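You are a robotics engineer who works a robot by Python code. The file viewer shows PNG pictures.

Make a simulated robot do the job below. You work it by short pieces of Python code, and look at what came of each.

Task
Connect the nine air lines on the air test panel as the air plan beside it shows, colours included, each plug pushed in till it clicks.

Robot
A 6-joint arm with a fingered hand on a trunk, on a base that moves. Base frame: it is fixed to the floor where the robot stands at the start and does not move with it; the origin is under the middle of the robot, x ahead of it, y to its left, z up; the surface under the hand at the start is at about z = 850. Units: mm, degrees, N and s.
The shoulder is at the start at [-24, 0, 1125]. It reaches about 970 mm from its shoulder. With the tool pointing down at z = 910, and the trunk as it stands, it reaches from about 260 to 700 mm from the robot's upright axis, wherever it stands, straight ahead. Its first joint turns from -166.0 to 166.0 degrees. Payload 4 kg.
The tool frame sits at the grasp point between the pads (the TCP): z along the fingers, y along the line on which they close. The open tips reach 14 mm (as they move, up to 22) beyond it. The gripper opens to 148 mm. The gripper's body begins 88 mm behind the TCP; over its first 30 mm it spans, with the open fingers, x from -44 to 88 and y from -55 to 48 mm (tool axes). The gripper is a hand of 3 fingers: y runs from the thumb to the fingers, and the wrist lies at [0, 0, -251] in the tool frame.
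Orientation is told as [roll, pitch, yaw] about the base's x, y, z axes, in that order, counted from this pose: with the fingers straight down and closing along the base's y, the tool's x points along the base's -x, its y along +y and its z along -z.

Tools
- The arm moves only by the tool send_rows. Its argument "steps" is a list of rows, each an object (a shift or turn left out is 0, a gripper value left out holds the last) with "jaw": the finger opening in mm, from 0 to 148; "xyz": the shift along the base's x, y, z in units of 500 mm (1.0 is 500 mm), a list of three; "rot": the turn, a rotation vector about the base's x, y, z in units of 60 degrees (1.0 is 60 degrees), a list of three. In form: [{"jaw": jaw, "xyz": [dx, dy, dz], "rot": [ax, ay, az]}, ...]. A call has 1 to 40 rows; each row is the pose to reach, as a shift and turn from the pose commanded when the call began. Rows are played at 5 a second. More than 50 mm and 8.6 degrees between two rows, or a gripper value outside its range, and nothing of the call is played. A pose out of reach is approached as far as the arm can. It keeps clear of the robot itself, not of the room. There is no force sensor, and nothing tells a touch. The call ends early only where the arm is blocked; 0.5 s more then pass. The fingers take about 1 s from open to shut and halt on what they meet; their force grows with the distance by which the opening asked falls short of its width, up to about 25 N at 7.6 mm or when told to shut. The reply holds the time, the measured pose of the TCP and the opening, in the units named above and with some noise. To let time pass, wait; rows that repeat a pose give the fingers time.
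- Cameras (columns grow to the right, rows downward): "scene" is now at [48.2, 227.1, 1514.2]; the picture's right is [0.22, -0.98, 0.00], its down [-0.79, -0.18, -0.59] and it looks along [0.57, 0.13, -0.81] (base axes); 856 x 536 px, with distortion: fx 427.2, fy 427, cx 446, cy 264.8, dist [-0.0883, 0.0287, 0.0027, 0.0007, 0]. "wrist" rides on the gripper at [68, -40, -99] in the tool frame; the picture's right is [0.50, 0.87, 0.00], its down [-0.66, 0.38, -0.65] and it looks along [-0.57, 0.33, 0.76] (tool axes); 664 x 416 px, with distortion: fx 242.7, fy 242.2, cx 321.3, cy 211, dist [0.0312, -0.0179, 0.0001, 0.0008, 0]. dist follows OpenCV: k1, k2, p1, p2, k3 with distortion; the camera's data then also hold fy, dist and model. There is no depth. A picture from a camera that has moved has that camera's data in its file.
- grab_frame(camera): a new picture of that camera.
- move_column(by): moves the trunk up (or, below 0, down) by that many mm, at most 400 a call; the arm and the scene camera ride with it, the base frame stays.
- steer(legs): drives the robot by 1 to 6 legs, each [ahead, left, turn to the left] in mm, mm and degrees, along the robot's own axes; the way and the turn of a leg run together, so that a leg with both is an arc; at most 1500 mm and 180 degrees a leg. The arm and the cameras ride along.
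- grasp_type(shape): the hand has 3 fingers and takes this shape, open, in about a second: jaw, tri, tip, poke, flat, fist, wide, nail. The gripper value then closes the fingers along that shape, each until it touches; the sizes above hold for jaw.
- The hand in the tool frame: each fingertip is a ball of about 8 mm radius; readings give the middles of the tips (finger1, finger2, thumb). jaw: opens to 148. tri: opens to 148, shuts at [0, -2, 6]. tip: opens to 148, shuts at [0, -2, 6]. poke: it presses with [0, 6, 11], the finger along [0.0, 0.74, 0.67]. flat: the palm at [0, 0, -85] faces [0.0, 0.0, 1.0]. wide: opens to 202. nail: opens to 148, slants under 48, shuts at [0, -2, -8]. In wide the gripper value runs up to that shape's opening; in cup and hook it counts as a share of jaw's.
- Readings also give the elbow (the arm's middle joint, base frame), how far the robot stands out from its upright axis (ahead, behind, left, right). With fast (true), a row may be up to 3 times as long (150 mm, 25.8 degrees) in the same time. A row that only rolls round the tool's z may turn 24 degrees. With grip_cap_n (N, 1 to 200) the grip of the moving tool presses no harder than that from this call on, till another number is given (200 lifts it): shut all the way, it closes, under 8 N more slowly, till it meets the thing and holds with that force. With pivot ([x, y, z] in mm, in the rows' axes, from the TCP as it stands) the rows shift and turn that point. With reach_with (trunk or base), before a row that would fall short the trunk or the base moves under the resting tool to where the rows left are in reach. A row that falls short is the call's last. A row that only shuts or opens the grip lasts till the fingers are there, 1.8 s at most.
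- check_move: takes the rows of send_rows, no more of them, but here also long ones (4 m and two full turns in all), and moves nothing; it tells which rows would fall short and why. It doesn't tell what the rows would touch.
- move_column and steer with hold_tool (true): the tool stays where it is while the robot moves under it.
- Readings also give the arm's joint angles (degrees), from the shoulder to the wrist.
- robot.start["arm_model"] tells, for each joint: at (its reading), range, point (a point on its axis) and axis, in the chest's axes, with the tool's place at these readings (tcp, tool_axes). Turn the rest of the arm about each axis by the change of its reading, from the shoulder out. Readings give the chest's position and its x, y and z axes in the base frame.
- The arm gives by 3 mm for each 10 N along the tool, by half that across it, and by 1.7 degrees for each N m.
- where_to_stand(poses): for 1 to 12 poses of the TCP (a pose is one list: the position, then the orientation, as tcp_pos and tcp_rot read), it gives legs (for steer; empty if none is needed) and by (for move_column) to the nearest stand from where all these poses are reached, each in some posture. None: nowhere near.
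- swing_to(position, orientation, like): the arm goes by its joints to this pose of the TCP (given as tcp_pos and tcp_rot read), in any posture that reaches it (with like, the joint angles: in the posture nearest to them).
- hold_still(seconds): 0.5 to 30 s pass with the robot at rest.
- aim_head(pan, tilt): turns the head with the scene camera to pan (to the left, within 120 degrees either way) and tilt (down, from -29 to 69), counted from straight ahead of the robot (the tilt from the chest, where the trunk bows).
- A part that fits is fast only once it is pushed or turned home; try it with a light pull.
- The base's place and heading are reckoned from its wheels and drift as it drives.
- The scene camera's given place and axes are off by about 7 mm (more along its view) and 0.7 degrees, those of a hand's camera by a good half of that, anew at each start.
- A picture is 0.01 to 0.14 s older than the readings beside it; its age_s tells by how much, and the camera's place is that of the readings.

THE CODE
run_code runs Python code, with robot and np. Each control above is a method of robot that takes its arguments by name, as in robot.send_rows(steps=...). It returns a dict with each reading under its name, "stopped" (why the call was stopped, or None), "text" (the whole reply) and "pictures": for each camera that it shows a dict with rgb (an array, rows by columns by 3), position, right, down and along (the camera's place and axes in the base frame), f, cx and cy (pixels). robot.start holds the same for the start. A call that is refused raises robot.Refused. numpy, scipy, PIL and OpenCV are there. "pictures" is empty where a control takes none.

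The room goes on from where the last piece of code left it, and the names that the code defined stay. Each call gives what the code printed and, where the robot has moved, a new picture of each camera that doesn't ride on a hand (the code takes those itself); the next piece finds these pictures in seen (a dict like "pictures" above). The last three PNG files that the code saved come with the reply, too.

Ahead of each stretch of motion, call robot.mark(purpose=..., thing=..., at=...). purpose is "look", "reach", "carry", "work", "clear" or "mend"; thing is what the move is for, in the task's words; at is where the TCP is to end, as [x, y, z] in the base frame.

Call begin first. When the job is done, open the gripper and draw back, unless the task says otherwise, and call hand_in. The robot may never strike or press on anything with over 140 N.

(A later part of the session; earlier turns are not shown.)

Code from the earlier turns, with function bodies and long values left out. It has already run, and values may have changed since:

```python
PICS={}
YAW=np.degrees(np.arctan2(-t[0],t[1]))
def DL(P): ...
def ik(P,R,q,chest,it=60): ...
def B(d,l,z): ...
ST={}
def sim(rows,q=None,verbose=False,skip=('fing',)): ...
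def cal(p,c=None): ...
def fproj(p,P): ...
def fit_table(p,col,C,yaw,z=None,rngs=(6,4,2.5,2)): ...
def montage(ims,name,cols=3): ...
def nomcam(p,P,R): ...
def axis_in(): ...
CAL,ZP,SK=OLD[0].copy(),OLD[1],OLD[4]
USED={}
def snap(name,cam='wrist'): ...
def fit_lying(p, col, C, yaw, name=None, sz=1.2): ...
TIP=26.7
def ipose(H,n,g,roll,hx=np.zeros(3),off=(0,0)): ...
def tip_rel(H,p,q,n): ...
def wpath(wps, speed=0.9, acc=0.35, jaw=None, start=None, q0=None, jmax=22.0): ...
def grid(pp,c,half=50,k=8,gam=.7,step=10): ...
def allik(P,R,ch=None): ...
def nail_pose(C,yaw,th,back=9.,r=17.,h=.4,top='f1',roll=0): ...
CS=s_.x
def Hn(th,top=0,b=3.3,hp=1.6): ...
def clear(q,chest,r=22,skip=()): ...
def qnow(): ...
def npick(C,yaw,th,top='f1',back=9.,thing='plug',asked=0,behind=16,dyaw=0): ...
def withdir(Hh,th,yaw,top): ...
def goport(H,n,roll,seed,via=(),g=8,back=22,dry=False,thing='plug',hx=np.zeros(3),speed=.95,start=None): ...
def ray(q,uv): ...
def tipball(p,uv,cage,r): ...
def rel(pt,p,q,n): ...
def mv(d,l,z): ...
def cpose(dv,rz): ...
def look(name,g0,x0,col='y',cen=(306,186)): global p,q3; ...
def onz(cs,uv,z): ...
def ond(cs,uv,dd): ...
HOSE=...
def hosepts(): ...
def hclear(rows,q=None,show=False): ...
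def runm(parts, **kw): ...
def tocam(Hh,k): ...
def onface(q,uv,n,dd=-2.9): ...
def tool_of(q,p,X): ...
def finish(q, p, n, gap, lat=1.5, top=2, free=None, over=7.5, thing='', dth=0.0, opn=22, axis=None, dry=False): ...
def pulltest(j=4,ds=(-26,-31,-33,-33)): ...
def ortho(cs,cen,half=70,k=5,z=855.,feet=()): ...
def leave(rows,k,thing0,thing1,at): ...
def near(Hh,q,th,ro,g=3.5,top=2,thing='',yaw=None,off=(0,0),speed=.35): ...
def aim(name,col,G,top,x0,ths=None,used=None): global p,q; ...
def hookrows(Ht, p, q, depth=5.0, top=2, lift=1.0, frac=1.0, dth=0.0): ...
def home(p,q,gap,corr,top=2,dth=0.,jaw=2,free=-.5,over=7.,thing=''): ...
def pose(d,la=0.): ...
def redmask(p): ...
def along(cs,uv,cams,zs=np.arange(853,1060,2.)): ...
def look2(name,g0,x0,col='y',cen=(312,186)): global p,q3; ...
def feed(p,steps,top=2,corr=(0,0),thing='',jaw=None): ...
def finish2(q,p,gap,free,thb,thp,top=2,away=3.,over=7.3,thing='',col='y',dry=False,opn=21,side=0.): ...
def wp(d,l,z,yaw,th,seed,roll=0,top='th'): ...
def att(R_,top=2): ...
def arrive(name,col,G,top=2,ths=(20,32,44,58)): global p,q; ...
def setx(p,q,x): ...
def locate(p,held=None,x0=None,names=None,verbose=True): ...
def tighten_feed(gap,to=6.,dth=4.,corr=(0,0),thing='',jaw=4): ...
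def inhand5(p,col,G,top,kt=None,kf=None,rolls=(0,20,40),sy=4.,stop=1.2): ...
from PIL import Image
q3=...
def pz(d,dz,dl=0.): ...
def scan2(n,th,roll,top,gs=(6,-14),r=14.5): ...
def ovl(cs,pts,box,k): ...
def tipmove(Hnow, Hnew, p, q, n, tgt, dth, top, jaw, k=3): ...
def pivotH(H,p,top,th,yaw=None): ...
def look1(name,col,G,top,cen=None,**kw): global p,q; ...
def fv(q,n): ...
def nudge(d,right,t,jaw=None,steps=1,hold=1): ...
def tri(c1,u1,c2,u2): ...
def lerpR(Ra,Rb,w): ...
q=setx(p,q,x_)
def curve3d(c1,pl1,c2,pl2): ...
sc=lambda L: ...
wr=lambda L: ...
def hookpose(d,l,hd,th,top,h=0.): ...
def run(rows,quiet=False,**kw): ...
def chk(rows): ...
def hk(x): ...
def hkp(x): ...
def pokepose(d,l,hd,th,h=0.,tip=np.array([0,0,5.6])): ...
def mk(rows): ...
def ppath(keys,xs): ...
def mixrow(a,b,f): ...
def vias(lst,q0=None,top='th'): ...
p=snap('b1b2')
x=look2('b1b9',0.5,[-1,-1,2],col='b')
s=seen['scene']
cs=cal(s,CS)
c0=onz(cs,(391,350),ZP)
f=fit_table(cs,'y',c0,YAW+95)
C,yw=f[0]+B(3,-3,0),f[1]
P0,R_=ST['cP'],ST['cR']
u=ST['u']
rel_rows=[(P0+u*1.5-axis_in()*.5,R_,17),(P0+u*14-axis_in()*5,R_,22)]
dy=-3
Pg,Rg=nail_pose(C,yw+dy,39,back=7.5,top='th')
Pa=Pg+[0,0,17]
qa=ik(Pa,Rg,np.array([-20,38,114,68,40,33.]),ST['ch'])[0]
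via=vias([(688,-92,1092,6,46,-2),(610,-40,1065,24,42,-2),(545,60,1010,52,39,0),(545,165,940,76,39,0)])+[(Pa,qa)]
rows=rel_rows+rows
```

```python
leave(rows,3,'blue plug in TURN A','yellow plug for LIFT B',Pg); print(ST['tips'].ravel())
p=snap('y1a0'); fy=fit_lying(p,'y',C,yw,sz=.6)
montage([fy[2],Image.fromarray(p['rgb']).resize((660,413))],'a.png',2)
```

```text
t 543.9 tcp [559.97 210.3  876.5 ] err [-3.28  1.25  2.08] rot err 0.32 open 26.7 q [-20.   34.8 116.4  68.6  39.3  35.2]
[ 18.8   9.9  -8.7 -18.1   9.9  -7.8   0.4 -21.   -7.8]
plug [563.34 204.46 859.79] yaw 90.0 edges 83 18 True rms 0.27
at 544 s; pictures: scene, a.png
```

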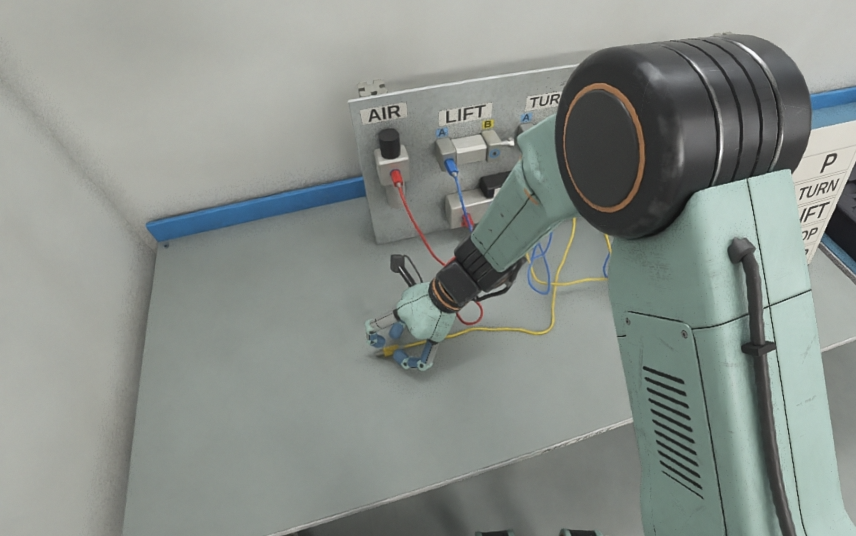

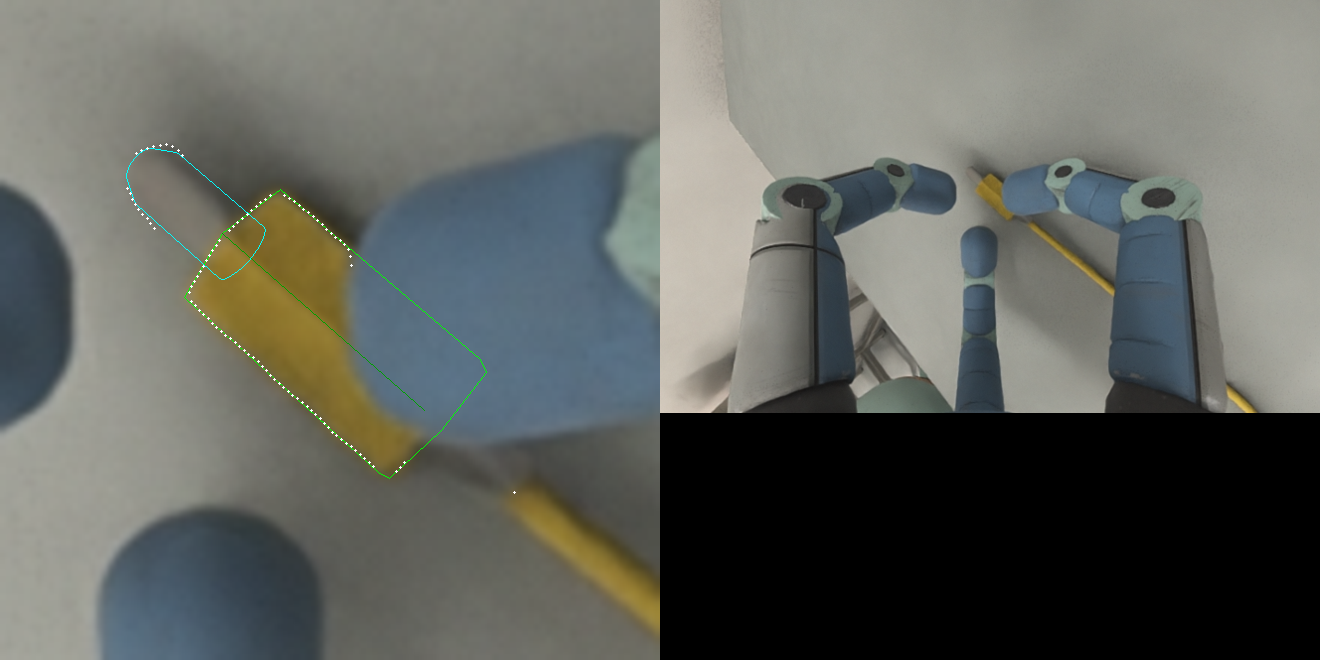

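```python
C,yw=fy[0].copy(),fy[1]; C[2]=ZP
Pg,Rg,G=npick(C,yw,39,'th',back=7.5,thing='yellow plug for LIFT B',asked=8,behind=2,dyaw=-3)
p=snap('y1a1'); Hh,im=inhand5(p,'y',G,2,sy=8)
montage([im,grid(p,(312,186),half=50,k=7)],'a.png',2)
n='LB'; ro=-8
Hd=withdir(Hn(37,2,b=4.5),45,0,2); P1,R1=ipose(Hd,n,9,ro); print([q_.round(0) for q_ in allik(P1,R1)])
lift=[(ST['cP']+[0,0,5],ST['cR'],8),(ST['cP']+[0,0,16],ST['cR'],8)]
via=vias([(520,195,900,87,39,0),(466,120,918,84,39,0),(462,30,930,68,39,0),(520,-18,985,44,39,-2),(610,-32,1045,20,42,-5)])
rows=goport(Hd,n,ro,np.array([-7,15,112,80,13,98.]),via=via,back=24,g=9,dry=2,start=lift[-1],speed=.9); hclear(rows); print(DL(P1)); chk(lift+rows)
```

```text
t 545.5 tcp [562.41 208.   857.5 ] err [-1.15 -0.79  1.68] rot err 0.3 open 15.3 q [-19.8  37.5 115.4  69.7  39.   32.6]
closed [ 12.8   5.5  -9.  -13.8   6.2  -8.9   0.5 -13.2 -10.2]
fit c [-0.3  0.4 -3.5] yaw 1.3 th 35.7 tip [21.4  1.  12.1] tips [ -7.7 -13.1   1.2  -7.6  13.5   1.1   7.   -1.3  13.3] score [45, 45, 45]
[array([ -6.,  14., 114.,  88.,  12.,  90.])]
(520, 195, 900, 87) [-18.  28. 125.  69.  40.  32.] 0.0
(466, 120, 918, 84) [ -6.  21. 135.  67.  42.  24.] 0.0
(462, 30, 930, 68) [  9.  18. 139.  69.  44.  23.] 0.0
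(520, -18, 985, 44) [ 11.  10. 135.  72.  41.  46.] 0.0
(610, -32, 1045, 20) [  4.   7. 128.  79.  30.  72.] 0.0
0 [549.76 207.1  881.96] [-19.66  33.28 118.35  68.45  39.59  34.12] 0.0 4 (23, 'table', 'fing1a')
1 [522.07 196.08 899.06] [-18.44  28.67 124.17  68.98  39.58  31.97] 0.0 6 (40, 'table', 'fing1a')
2 [489.82 168.1  909.54] [-14.4   24.61 130.18  67.94  40.46  28.04] 0.0 6 (50, 'table', 'fing1b')
3 [468.12 130.32 916.25] [ -7.99  21.8  134.5   66.64  41.89  24.7 ] 0.0 6 (57, 'table', 'fing1b')
4 [463.74  86.71 922.03] [ -0.41  19.94 136.74  66.92  42.95  23.68] 0.0 8 (63, 'table', 'fing1a')
5 [462.2   45.14 926.63] [  6.79  18.66 138.16  67.97  43.69  23.24] 0.0 7 (67, 'table', 'fing1a')
6 [467.94  14.3  939.02] [ 11.27  16.11 138.83  69.3   43.59  25.65] 0.0 4 (80, 'table', 'fing1b')
7 [485.64  -1.71 956.06] [ 12.1   13.48 137.86  70.4   42.88  32.83] 0.0 7 (97, 'table', 'fing1a')
8 [506.85 -13.16 974.23] [ 11.86  11.26 136.29  71.61  41.9   41.06] 0.0 8 (115, 'table', 'fing1a')
9 [530.85 -20.97 993.9 ] [ 10.8    9.3  134.41  73.21  40.36  49.55] 0.0 8 (132, 'sign', 'cam')
10 [ 556.52  -26.3  1014.49] [  8.91   7.44 132.39  74.95  37.62  58.23] 0.0 9 (121, 'sign', 'cam')
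11 [ 584.44  -30.06 1033.36] [  6.45   6.37 130.    77.07  33.91  66.43] 0.0 8 (114, 'sign', 'cam')
12 [ 617.51  -32.34 1047.3 ] [  3.29   6.77 126.93  80.46  28.92  73.12] 0.0 7 (103, 'plugs', 'fing2t')
13 [ 648.05  -33.39 1055.22] [ -0.37   7.76 124.42  86.32  22.3   76.48] 0.0 7 (80, 'plugs', 'fing2t')
14 [ 677.73  -34.11 1060.94] [ -3.9    9.46 121.27  92.44  15.68  79.32] 0.0 7 (56, 'cyl', 'fing2t')
15 [ 705.9   -34.56 1062.89] [ -5.73  12.19 117.13  94.43  12.6   83.99] 0.0 5 (29, 'cyl', 'fing2t')
16 [ 722.38  -34.71 1062.89] [ -6.12  14.16 113.8   87.65  12.29  90.13] 0.0 7 (14, 'cyl', 'fing2t')
rows 17 end q [ -6.12  14.16 113.8   87.65  12.29  90.13] max dq 9 max err 0.0 clear (14, 'cyl', 'fing2t', 16)
hoses {'LA': (39, 'fing3b', 16), 'AIR': (22, 'fing4a', 3), '2A': (87, 'fing5a', 0), 'GA': (147, 'cam', 16), '2B': (163, 'fing4a', 7), '1B': (68, 'fing4a', 0), 'TB': (88, 'fing4a', 16), 'TA': (22, 'fing4a', 16)}
[ 722.38  -34.71 1062.89]
every row is in reach
fingertips at the last pose, as now bent (base frame): [[693.0, 159.0, 1066.0], [685.0, 184.0, 1069.0], [702.0, 173.0, 1081.0]]
at 546 s; pictures: scene, a.png
```

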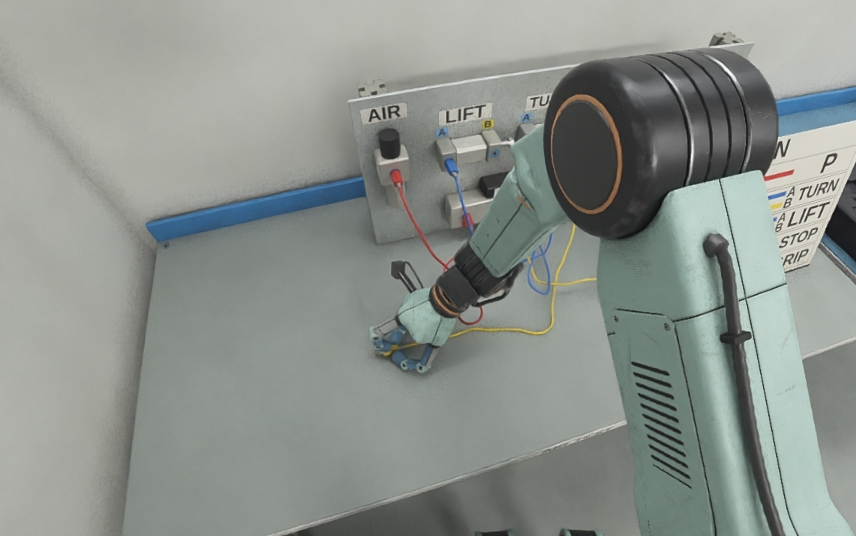

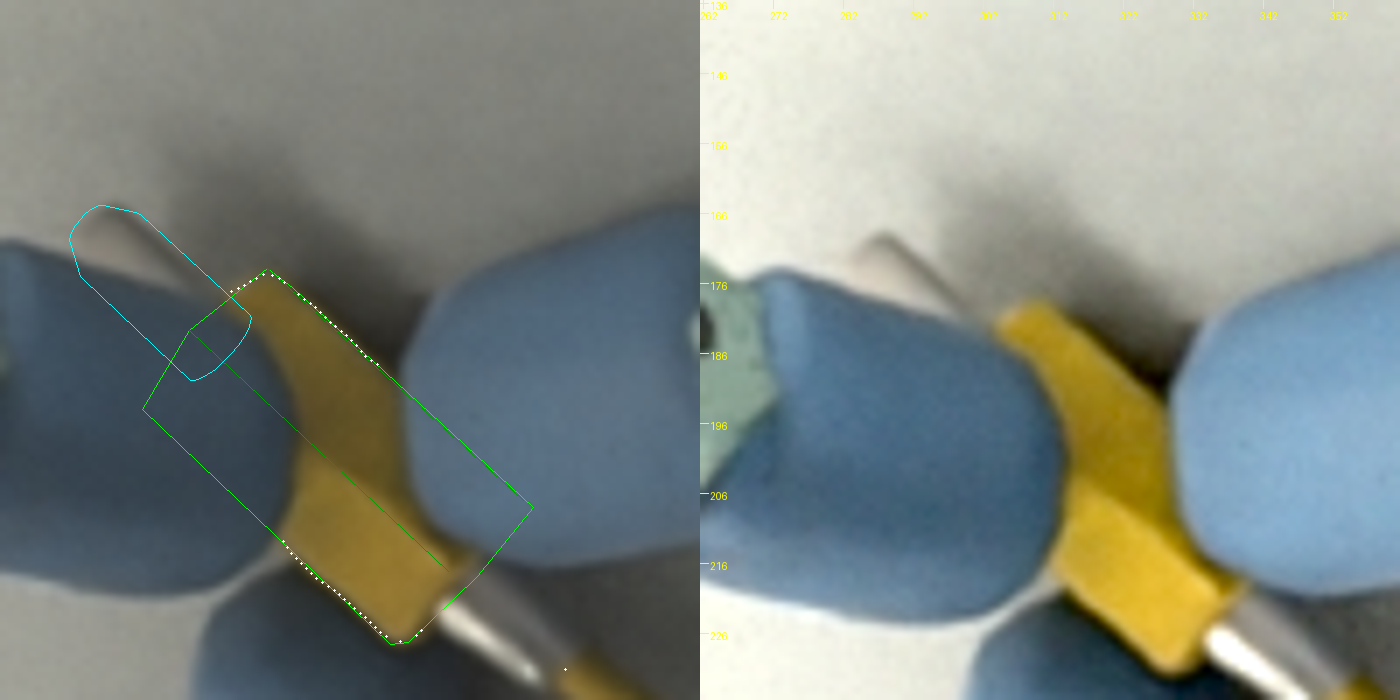

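```python
robot.mark(purpose='carry',thing='yellow plug to LIFT B',at=[float(v) for v in P1])
rows=[(a_,b_,8) for a_,b_,_ in rows]
run(lift+rows[:11],grip_cap_n=15); print(ST['tips'].ravel())
p=snap('y1a2'); Image.fromarray(p['rgb']).resize((1328,832),Image.BICUBIC).save('w.png')
Hm,im=inhand5(p,'y',withdir(Hn(37,2,b=4.5),42,0,2),2,sy=8); montage([im,grid(p,(312,186),half=50,k=7)],'a.png',2)
```

```text
t 548.6 tcp [ 554.47  -26.69 1019.2 ] err [-2.04 -0.39  4.71] rot err 0.58 open 12.5 q [  8.9   6.9 132.3  73.5  37.7  60. ]
[ 12.8   5.5  -9.  -13.8   6.2  -8.9   0.1 -10.3 -11.2]
fit c [-0.7  0.7 -1.4] yaw 3.3 th 46.8 tip [17.5  2.2 18. ] tips [ -9.5 -13.    0.9  -8.4  13.5   2.    0.4  -1.7  14.7] score [32, 32, 32]
at 549 s; pictures: scene, w.png, a.png
```

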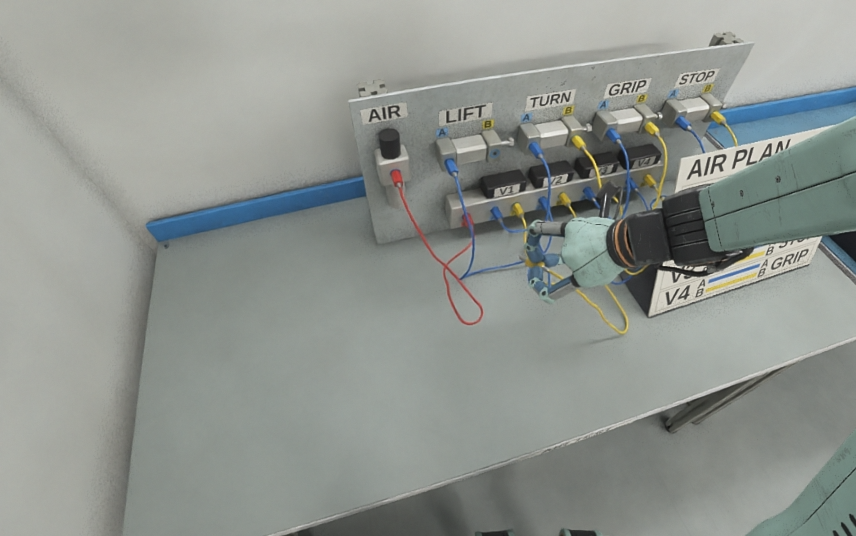

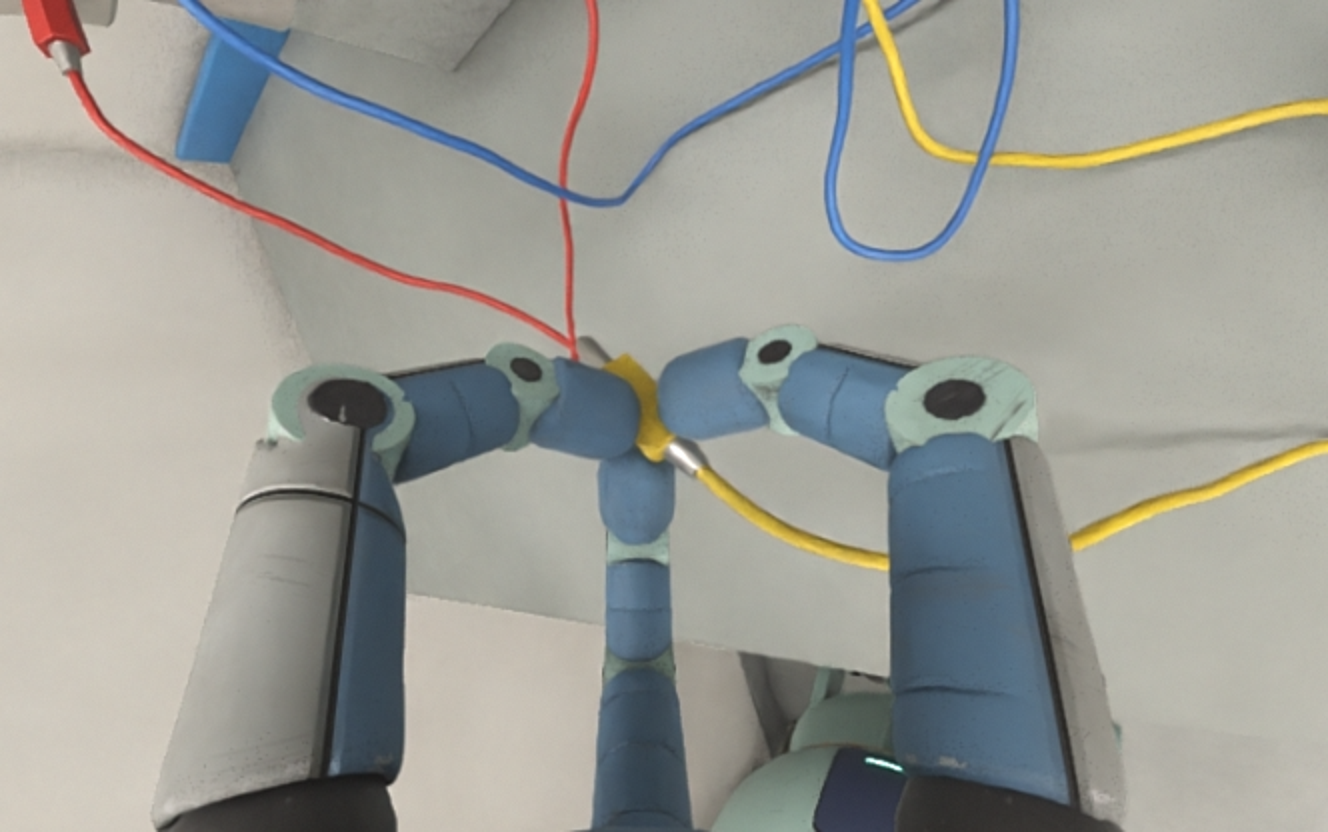

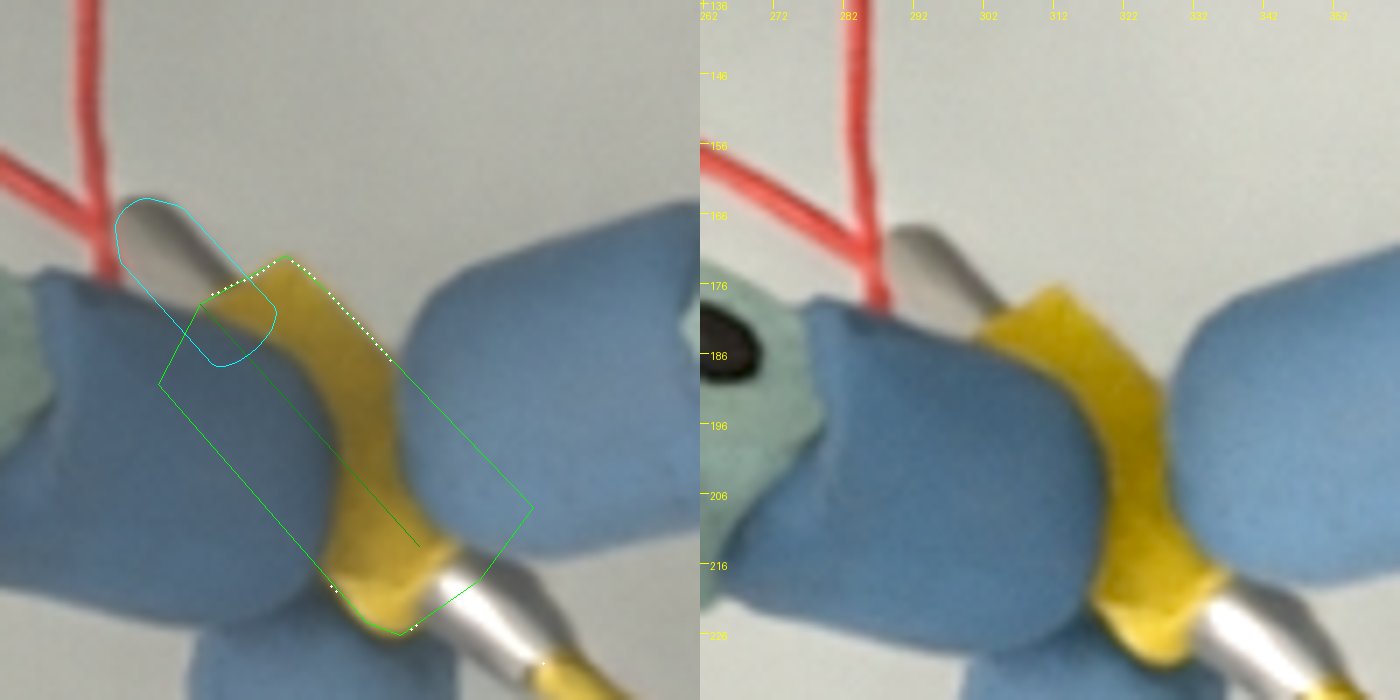

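```python
ro=-8; Hd=withdir(Hm,45,1.5,2); P1,R1=ipose(Hd,n,9,ro)
rows=goport(Hd,n,ro,np.array([-6,14,114,88,12,90.]),via=via[-1:],back=24,g=9,dry=2,speed=.9); hclear(rows); chk(rows)
rows=[(a_,b_,8) for a_,b_,_ in rows]
robot.mark(purpose='carry',thing='yellow plug to LIFT B',at=[float(v) for v in P1])
run(rows+[rows[-1]]); print(ST['tips'].ravel())
H1=look1('y1a3','y',Hm,2,sy=8,stop=.7); print(tip_rel(Hm,p,q,n)); Image.fromarray(p['rgb']).resize((1328,832),Image.BICUBIC).save('w.png')
```

```text
0 [ 568.35  -27.86 1023.06] [  7.93   6.94 131.29  75.62  36.28  61.76] 0.0 2 (118, 'sign', 'cam')
1 [ 591.73  -30.44 1036.96] [  5.81   6.43 129.25  77.63  33.02  67.84] 0.0 6 (113, 'sign', 'cam')
2 [ 622.3   -32.87 1049.37] [  2.74   6.82 126.51  81.08  27.88  74.35] 0.0 7 (98, 'plugs', 'fing2t')
3 [ 650.33  -34.6  1058.07] [ -0.65   7.6  124.07  85.84  21.51  78.89] 0.0 6 (77, 'plugs', 'fing2t')
4 [ 678.29  -36.   1064.77] [ -3.83   9.13 120.96  90.49  15.42  83.3 ] 0.0 6 (56, 'cyl', 'fing2t')
5 [ 704.23  -36.67 1066.9 ] [ -5.38  11.67 117.09  91.55  12.86  89.01] 0.0 6 (32, 'cyl', 'fing2t')
6 [ 720.75  -36.82 1066.9 ] [ -5.8   13.66 113.78  85.06  12.59  94.69] 0.0 6 (17, 'cyl', 'fing1t')
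rows 7 end q [ -5.8   13.66 113.78  85.06  12.59  94.69] max dq 7 max err 0.0 clear (17, 'cyl', 'fing1t', 6)
hoses {'LA': (43, 'fing2b', 6), 'AIR': (113, 'fing1b', 0), '2A': (150, 'fing2a', 6), 'GA': (146, 'cam', 6), '2B': (174, 'fing2a', 0), '1B': (129, 'fing2a', 6), 'TB': (89, 'fing4a', 6), 'TA': (24, 'fing3a', 6)}
every row is in reach
fingertips at the last pose, as now bent (base frame): [[692.0, 157.0, 1070.0], [685.0, 181.0, 1074.0], [698.0, 169.0, 1084.0]]
t 550.6 tcp [ 719.05  -36.48 1069.9 ] err [-1.7   0.34  3.  ] rot err 0.19 open 13.0 q [ -5.7  13.3 114.   84.9  12.7  95. ]
[ 12.8   5.5  -9.  -13.8   6.2  -8.9  -0.3 -11.  -11.6]
fit c [-0.5  0.9 -1.8] yaw -0.2 th 40.5 tip [19.8  0.8 15.5] tips [ -8.4 -13.7   2.2  -9.   12.9   1.6   2.4  -0.5  14.9] score [34, 34, 34]
hand off [ 0.21 -0.74  2.31  0.01 -0.04 -0.02] sd [0.7  0.7  0.75] {'LB': 41} score 40
tip (array([-9.56, -3.25,  6.19]), array([-3.03,  4.22,  6.93])) off [-0.42 -1.39  3.01] [array([-45.2, -15.3,   3.5]), array([-44.9,  11.1,   7.3]), array([-35. ,  -4.9,  18.9])]
(array([-9.4 , -1.31,  3.03]), array([ 1.44, -1.45,  8.21]))
at 551 s; pictures: scene, a.png, w.png
```

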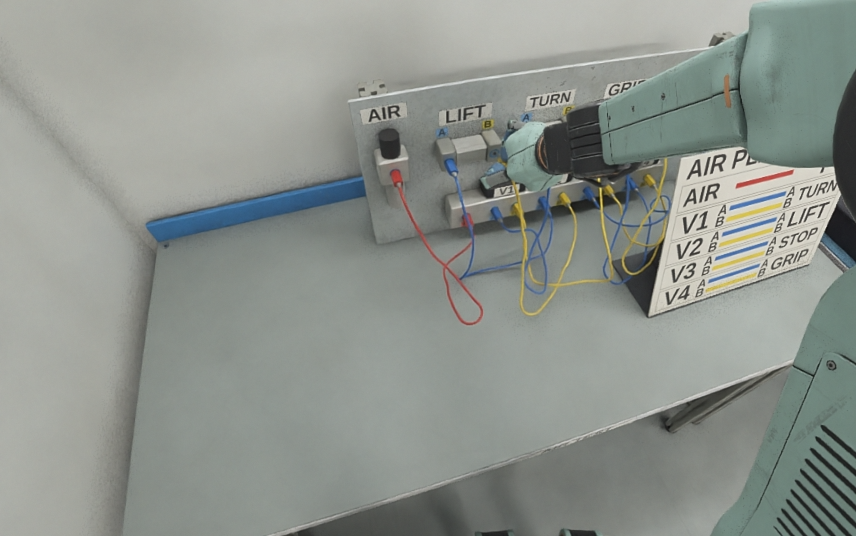

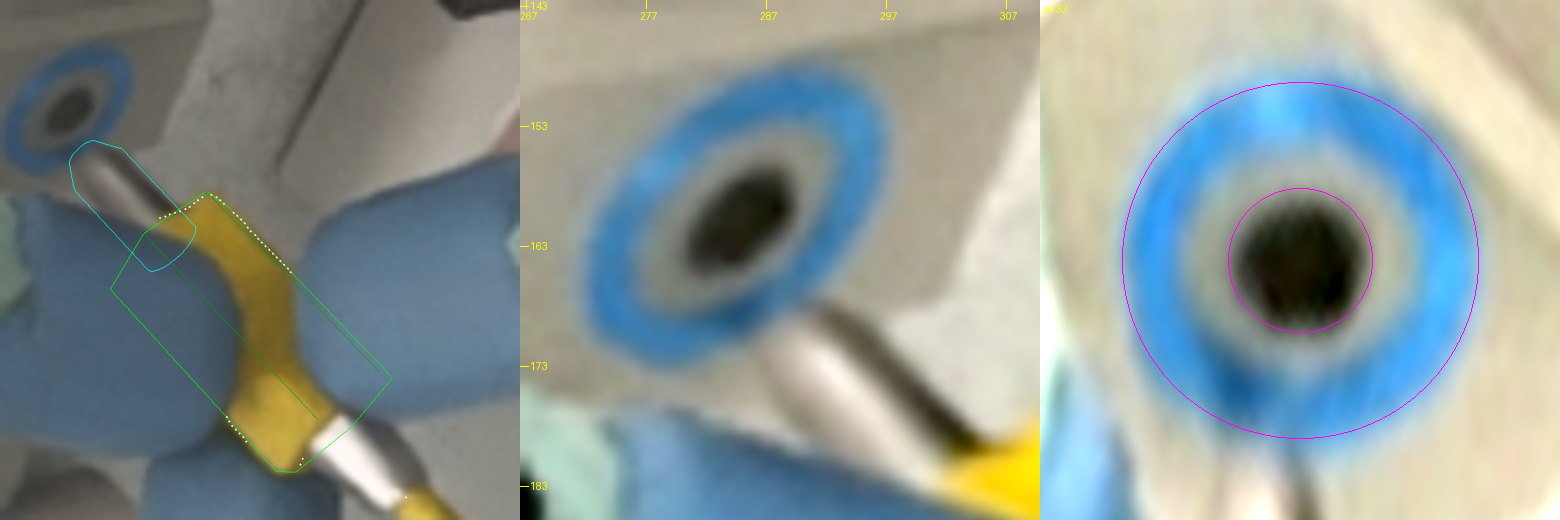

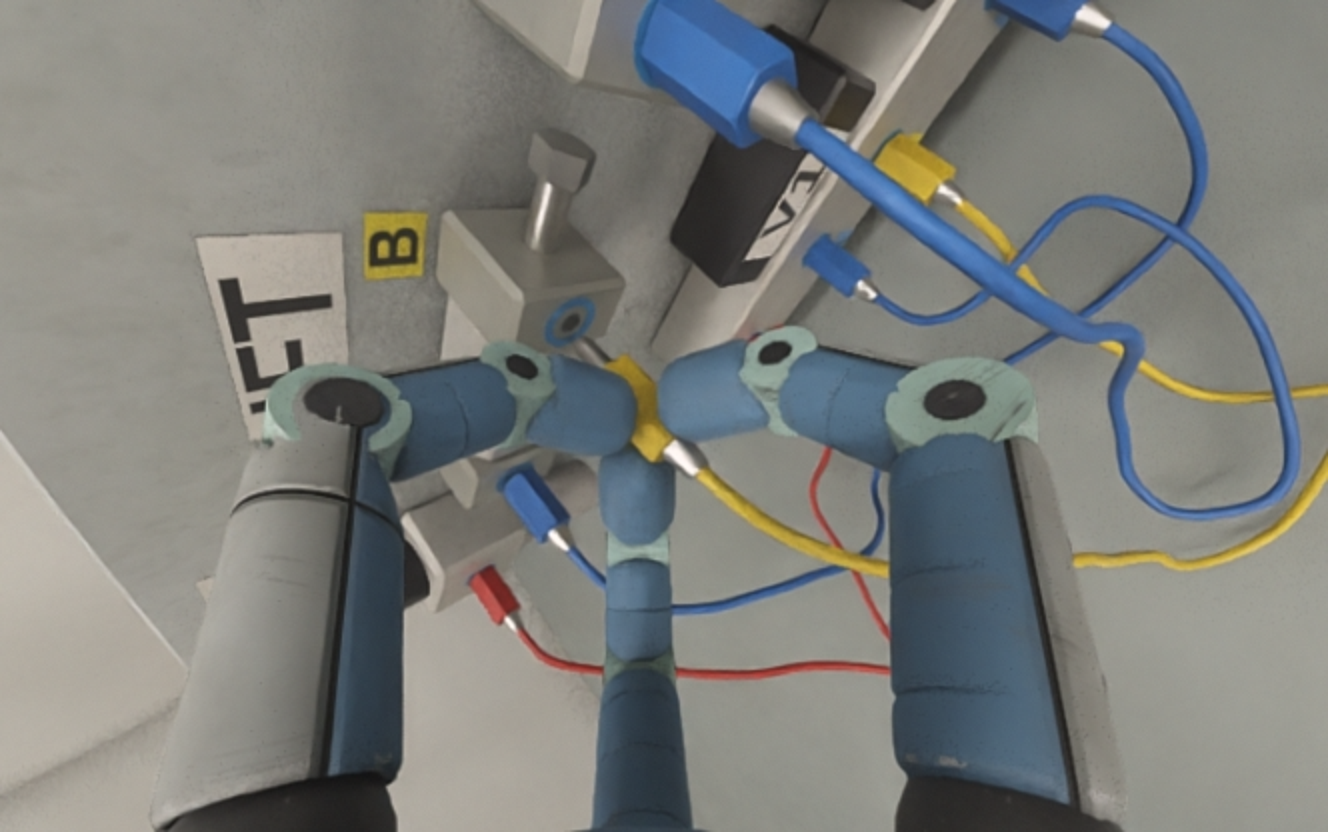

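```python
ims=[]; Hs=[]
pm=PICS['y1a2']; p2=snap('y1a3b')
for pp,G_,kt in [(p,Hm,np.array([289.8,170.1])),(p2,Hm,np.array([289.8,170.1])),(p2,Hm,None),(pm,Hm,np.array([290.7,170.3])),(p,withdir(Hm,44,0,2),np.array([290.3,170.4]))]:
    H_,im=inhand5(pp,'y',G_,2,sy=6,stop=.7,kt=kt); Hs.append(H_); ims.append(im.resize((520,520))); print(tip_rel(H_,p,q,n), fproj(nomcam(p,np.zeros(3),np.eye(3)),H_[0]+H_[1][:,0]*TIP))
ims.append(grid(p2,(297,172),half=22,k=12).resize((520,520)))
montage(ims,'a.png',3); q2=locate(p2,held=Hs[0]); print(q2['x'])
```

```text
fit c [-0.5  0.8 -1.9] yaw 2.0 th 44.5 tip [18.5  1.7 16.7] tips [ -8.9 -13.3   1.1  -8.5  13.3   1.4   1.5  -1.   14.9] score [35, 35, 35]
(array([-9.61, -2.08,  4.52]), array([-0.25,  0.64,  8.33])) [[289.44 170.34]]
fit c [-0.5  0.7 -2.1] yaw 2.0 th 44.5 tip [18.5  1.6 16.6] tips [ -8.9 -13.2   1.   -8.4  13.4   1.4   1.5  -1.   14.9] score [36, 36, 36]
(array([-9.69, -2.15,  4.6 ]), array([-0.23,  0.62,  8.39])) [[289.45 170.37]]
fit c [-0.5  0.8 -2. ] yaw 0.8 th 42.1 tip [19.3  1.2 15.9] tips [ -8.6 -13.5   1.7  -8.7  13.1   1.5   2.1  -0.7  14.8] score [35, 35, 35]
(array([-9.62, -2.75,  5.6 ]), array([-1.78,  2.83,  6.98])) [[288.29 169.83]]
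fit c [-0.8  0.7 -1.3] yaw 2.9 th 46.3 tip [17.7  2.1 18. ] tips [ -9.5 -13.2   1.2  -8.6  13.4   2.1   0.5  -1.7  14.8] score [32, 32, 32]
(array([-9.32, -1.44,  3.14]), array([ 0.96, -0.98,  8.18])) [[290.69 170.4 ]]
fit c [-0.6  0.8 -1.9] yaw 2.4 th 45.3 tip [18.2  1.9 17.1] tips [ -9.1 -13.3   0.9  -8.4  13.3   1.5   1.2  -1.2  15. ] score [34, 34, 34]
(array([-9.62, -1.79,  4.12]), array([ 0.33, -0.13,  8.62])) [[289.85 170.62]]
hand off [ 0.16 -0.74  2.38  0.01 -0.02 -0.04] sd [0.68 0.69 0.73] {'LB': 44} score 43
[-0.44 -1.36  3.04  0.01 -0.02 -0.04]
at 551 s; pictures: a.png
```

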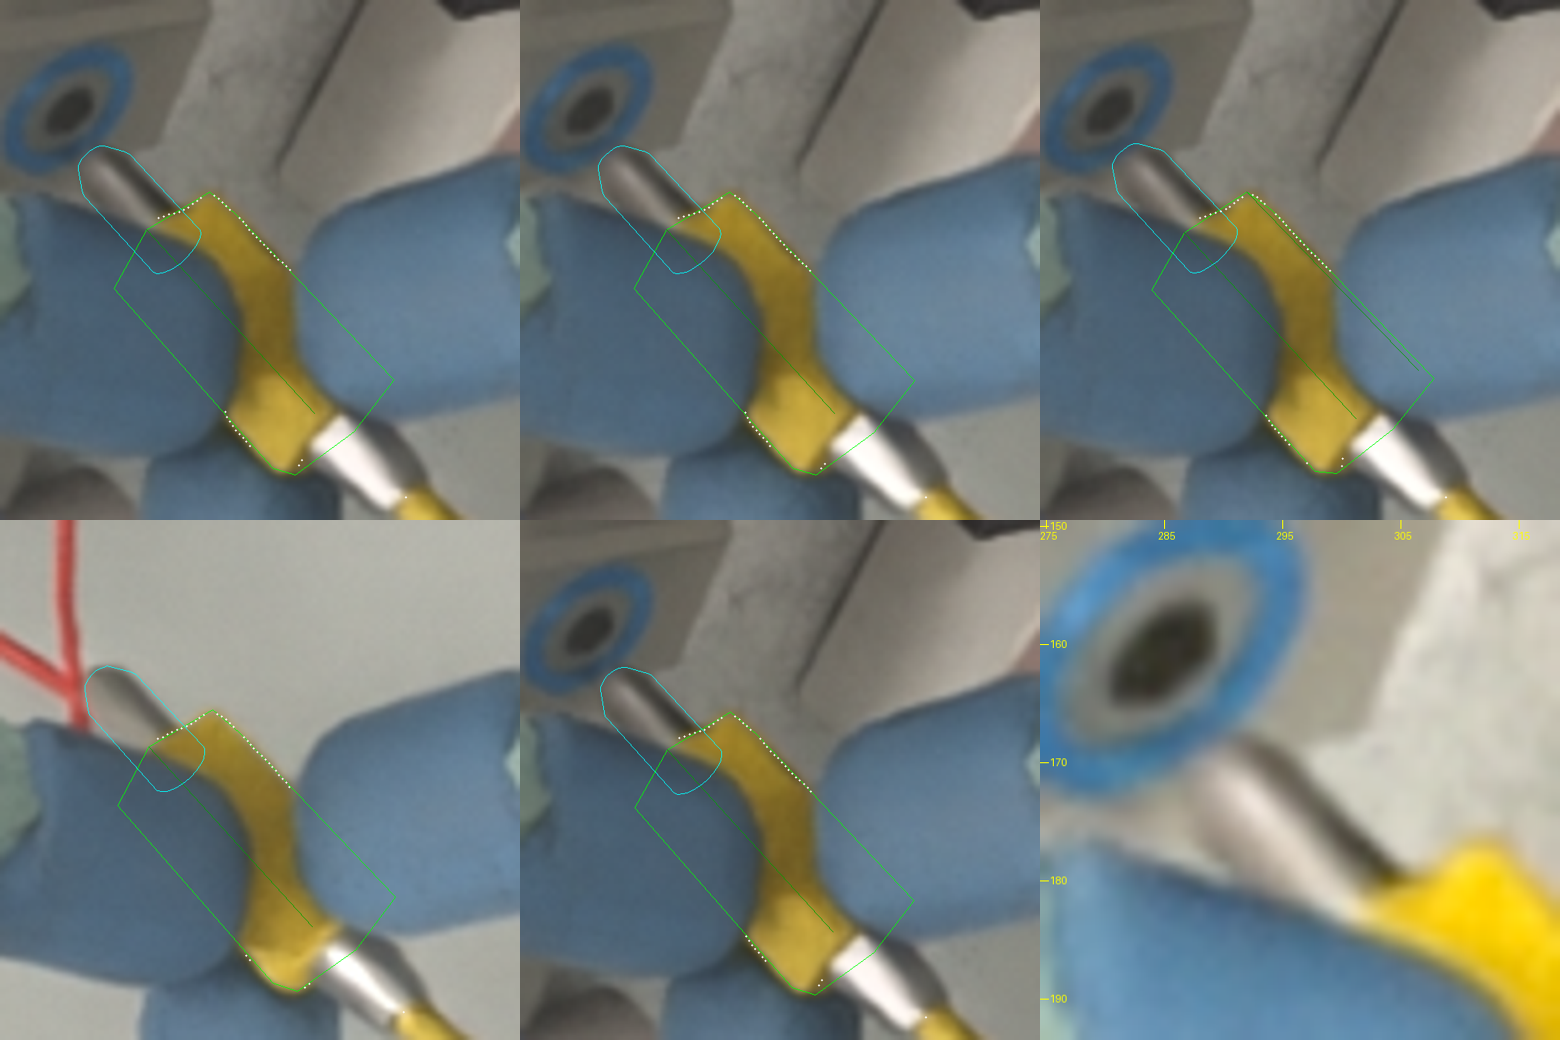

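```python
H2=Hs[4]
rows=tipmove(H2,H2,p,q,n,(-1.9,-.3,.45),0,2,8,k=2)
robot.mark(purpose='work',thing='yellow plug into LIFT B',at=[float(v) for v in rows[-1][0]+mv(6,0,0)])
run(rows+[rows[-1]]); print(ST['tips'].ravel()); H3=look1('y1a4','y',H2,2,sy=6,stop=.7,kt=np.array([290.3,170.4])); print(tip_rel(H2,p,q,n))
```

```text
t 551.6 tcp [ 726.97  -34.8  1064.8 ] err [-1.5   0.62  1.57] rot err 0.26 open 13.0 q [ -6.1  14.5 112.9  85.6  12.4  94.5]
[ 12.8   5.5  -9.  -13.8   6.2  -8.9  -0.3 -11.  -11.6]
fit c [-0.6  0.8 -2. ] yaw 2.5 th 45.4 tip [18.2  1.9 17. ] tips [ -9.  -13.2   0.8  -8.3  13.4   1.4   1.3  -1.2  14.9] score [39, 39, 39]
hand off [ 0.67  0.04  0.99  0.   -0.01 -0.01] sd [0.86 0.89 0.97] {'LB': 28} score 28
tip (array([-2.07, -0.3 , -0.13]), array([ 0.41, -0.23,  8.74])) off [-0.52 -1.32  2.38] [array([-37.6, -13.8,  -0.8]), array([-37.3,  12.5,   3. ]), array([-27.4,  -3.5,  14.6])]
(array([-2.02, -0.3 , -0.19]), array([ 0.34, -0.16,  8.62]))
at 552 s; pictures: scene, a.png
```

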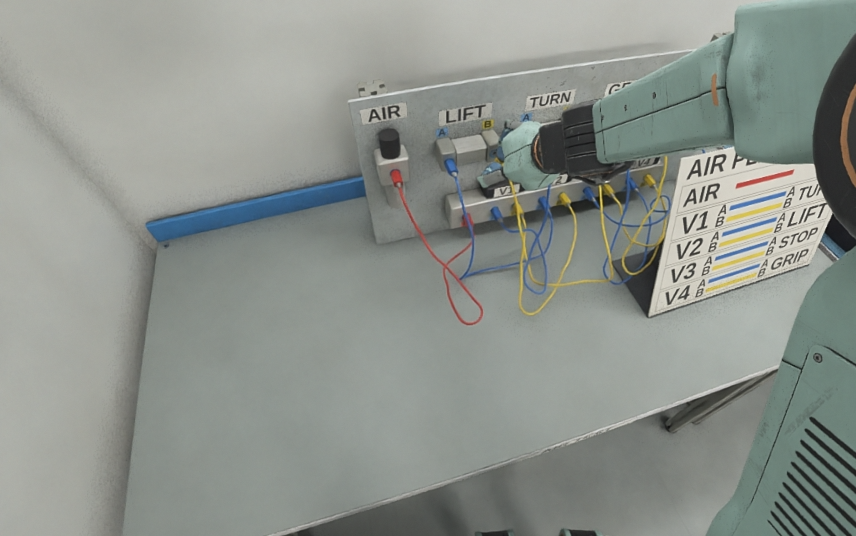

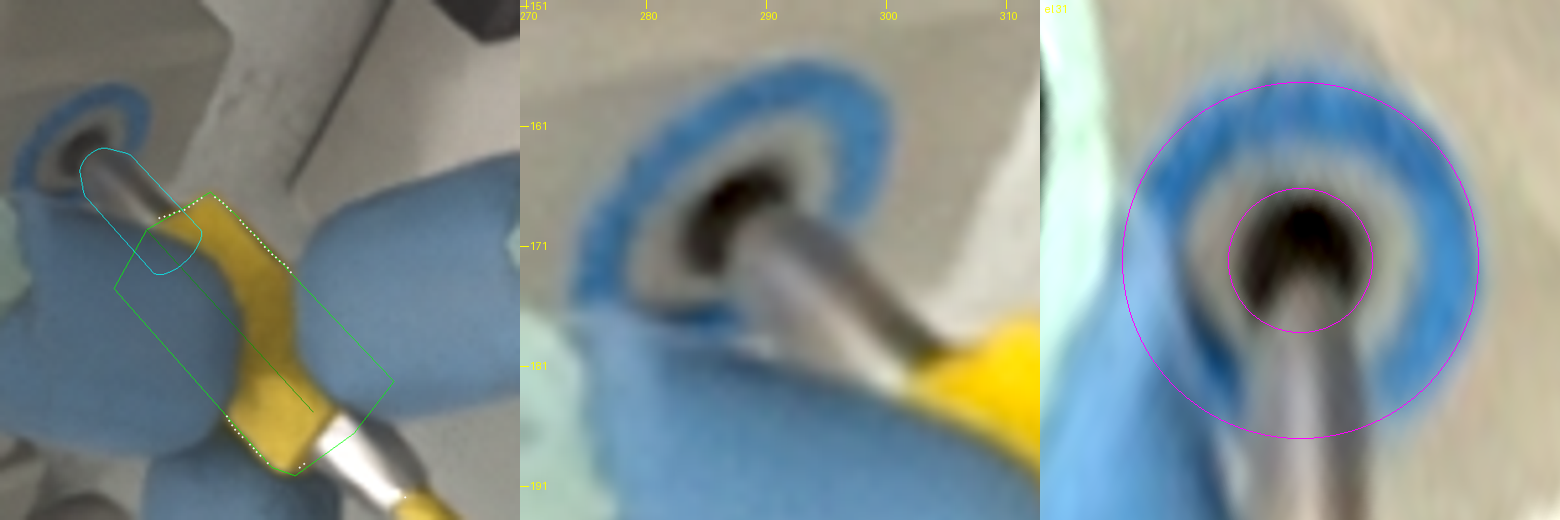

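```python
P0,R_=ST['cP'],ST['cR']; j=ST['jaw']
rows=[(P0+mv(*v),R_,j) for v in [(1,0,-.1),(2.5,0,-.2),(4.2,0,-.2),(5.7,0,-.2),(5.7,0,-.2)]]
run(rows); print(ST['tips'].ravel()); x=look2('y1a5',10,[-.6,-1,2.2],col='y'); print(x)
```

```text
t 552.9 tcp [ 730.32  -35.8  1065.6 ] err [-3.84 -0.33  2.57] rot err 0.19 open 13.4 q [ -6.2  15.1 111.9  83.8  12.4  96.4]
[ 13.1   5.9  -9.2 -13.8   6.2  -8.9  -0.1 -11.8 -10.5]
LB gap 11.3 yaw 0.7 pitch 0.9 roll 22 score 46 rings {'LB': 24} hand off [-1.35 -1.67  2.66]
[array([-33.1, -14.5,  -0.9]), array([-32.4,  12.1,   3.1]), array([-21.2,  -4.1,  14.5])]
[11.3   0.66  0.94 21.82  0.19  0.13]
at 553 s; pictures: scene, a.png
```

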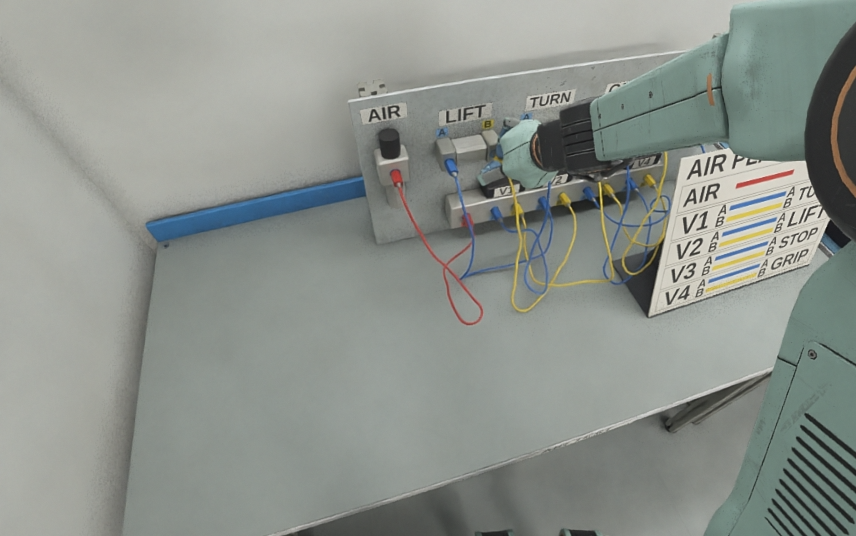

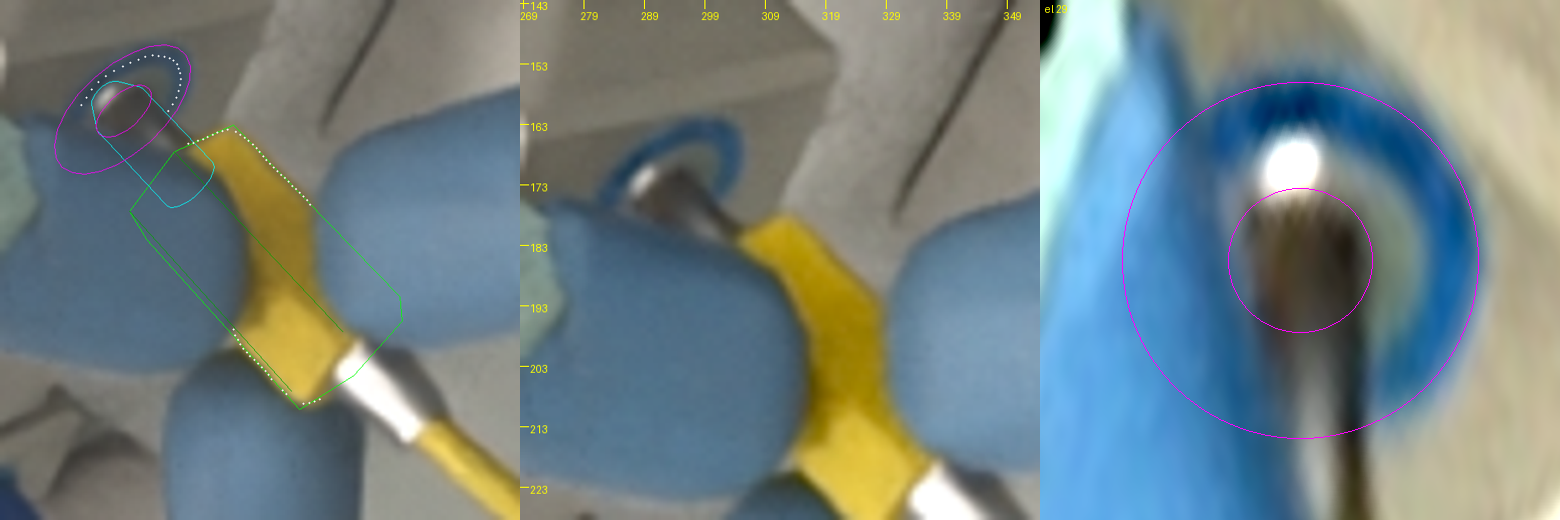

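```python
pa=PICS['y1a4']; pb=p; pc=snap('y1a5b')
def crop(pp,x0=270,y0=150,w=90,k=8,g=1.):
    a_=pp['rgb'][y0:y0+w,x0:x0+w].astype('f4'); a_=255*(np.clip(a_*g,0,255)/255)**.85
    return Image.fromarray(a_.astype('u1')).resize((w*k,w*k),Image.BICUBIC)
montage([crop(pa,g=1.3),crop(pb,g=1.3),crop(pa,275,156,36,20,1.5),crop(pc,275,156,36,20,1.5)],'a.png',2)
H_,im=inhand5(pb,'y',H2,2,sy=10,stop=.7,kt=np.array([289.,171.8])); print(tip_rel(H_,pb,q3,n)); 
H_b,im2=inhand5(pb,'y',H2,2,sy=10,stop=.7); print(tip_rel(H_b,pb,q3,n)); montage([im,im2],'b.png',2)
```

```text
fit c [-1.   0.9 -2.3] yaw 2.5 th 43.4 tip [18.4  2.1 16. ] tips [ -8.9 -13.7   1.   -7.7  13.2   1.7   3.6  -1.6  14.6] score [40, 40, 40]
(array([ 2.28, -0.62,  0.84]), array([0.17, 1.77, 5.72]))
fit c [-1.   0.9 -2.3] yaw 2.6 th 43.6 tip [18.4  2.2 16. ] tips [ -8.9 -13.7   1.   -7.7  13.2   1.7   3.6  -1.6  14.7] score [40, 40, 40]
(array([ 2.27, -0.57,  0.76]), array([0.29, 1.62, 5.52]))
at 553 s; pictures: a.png, b.png
```

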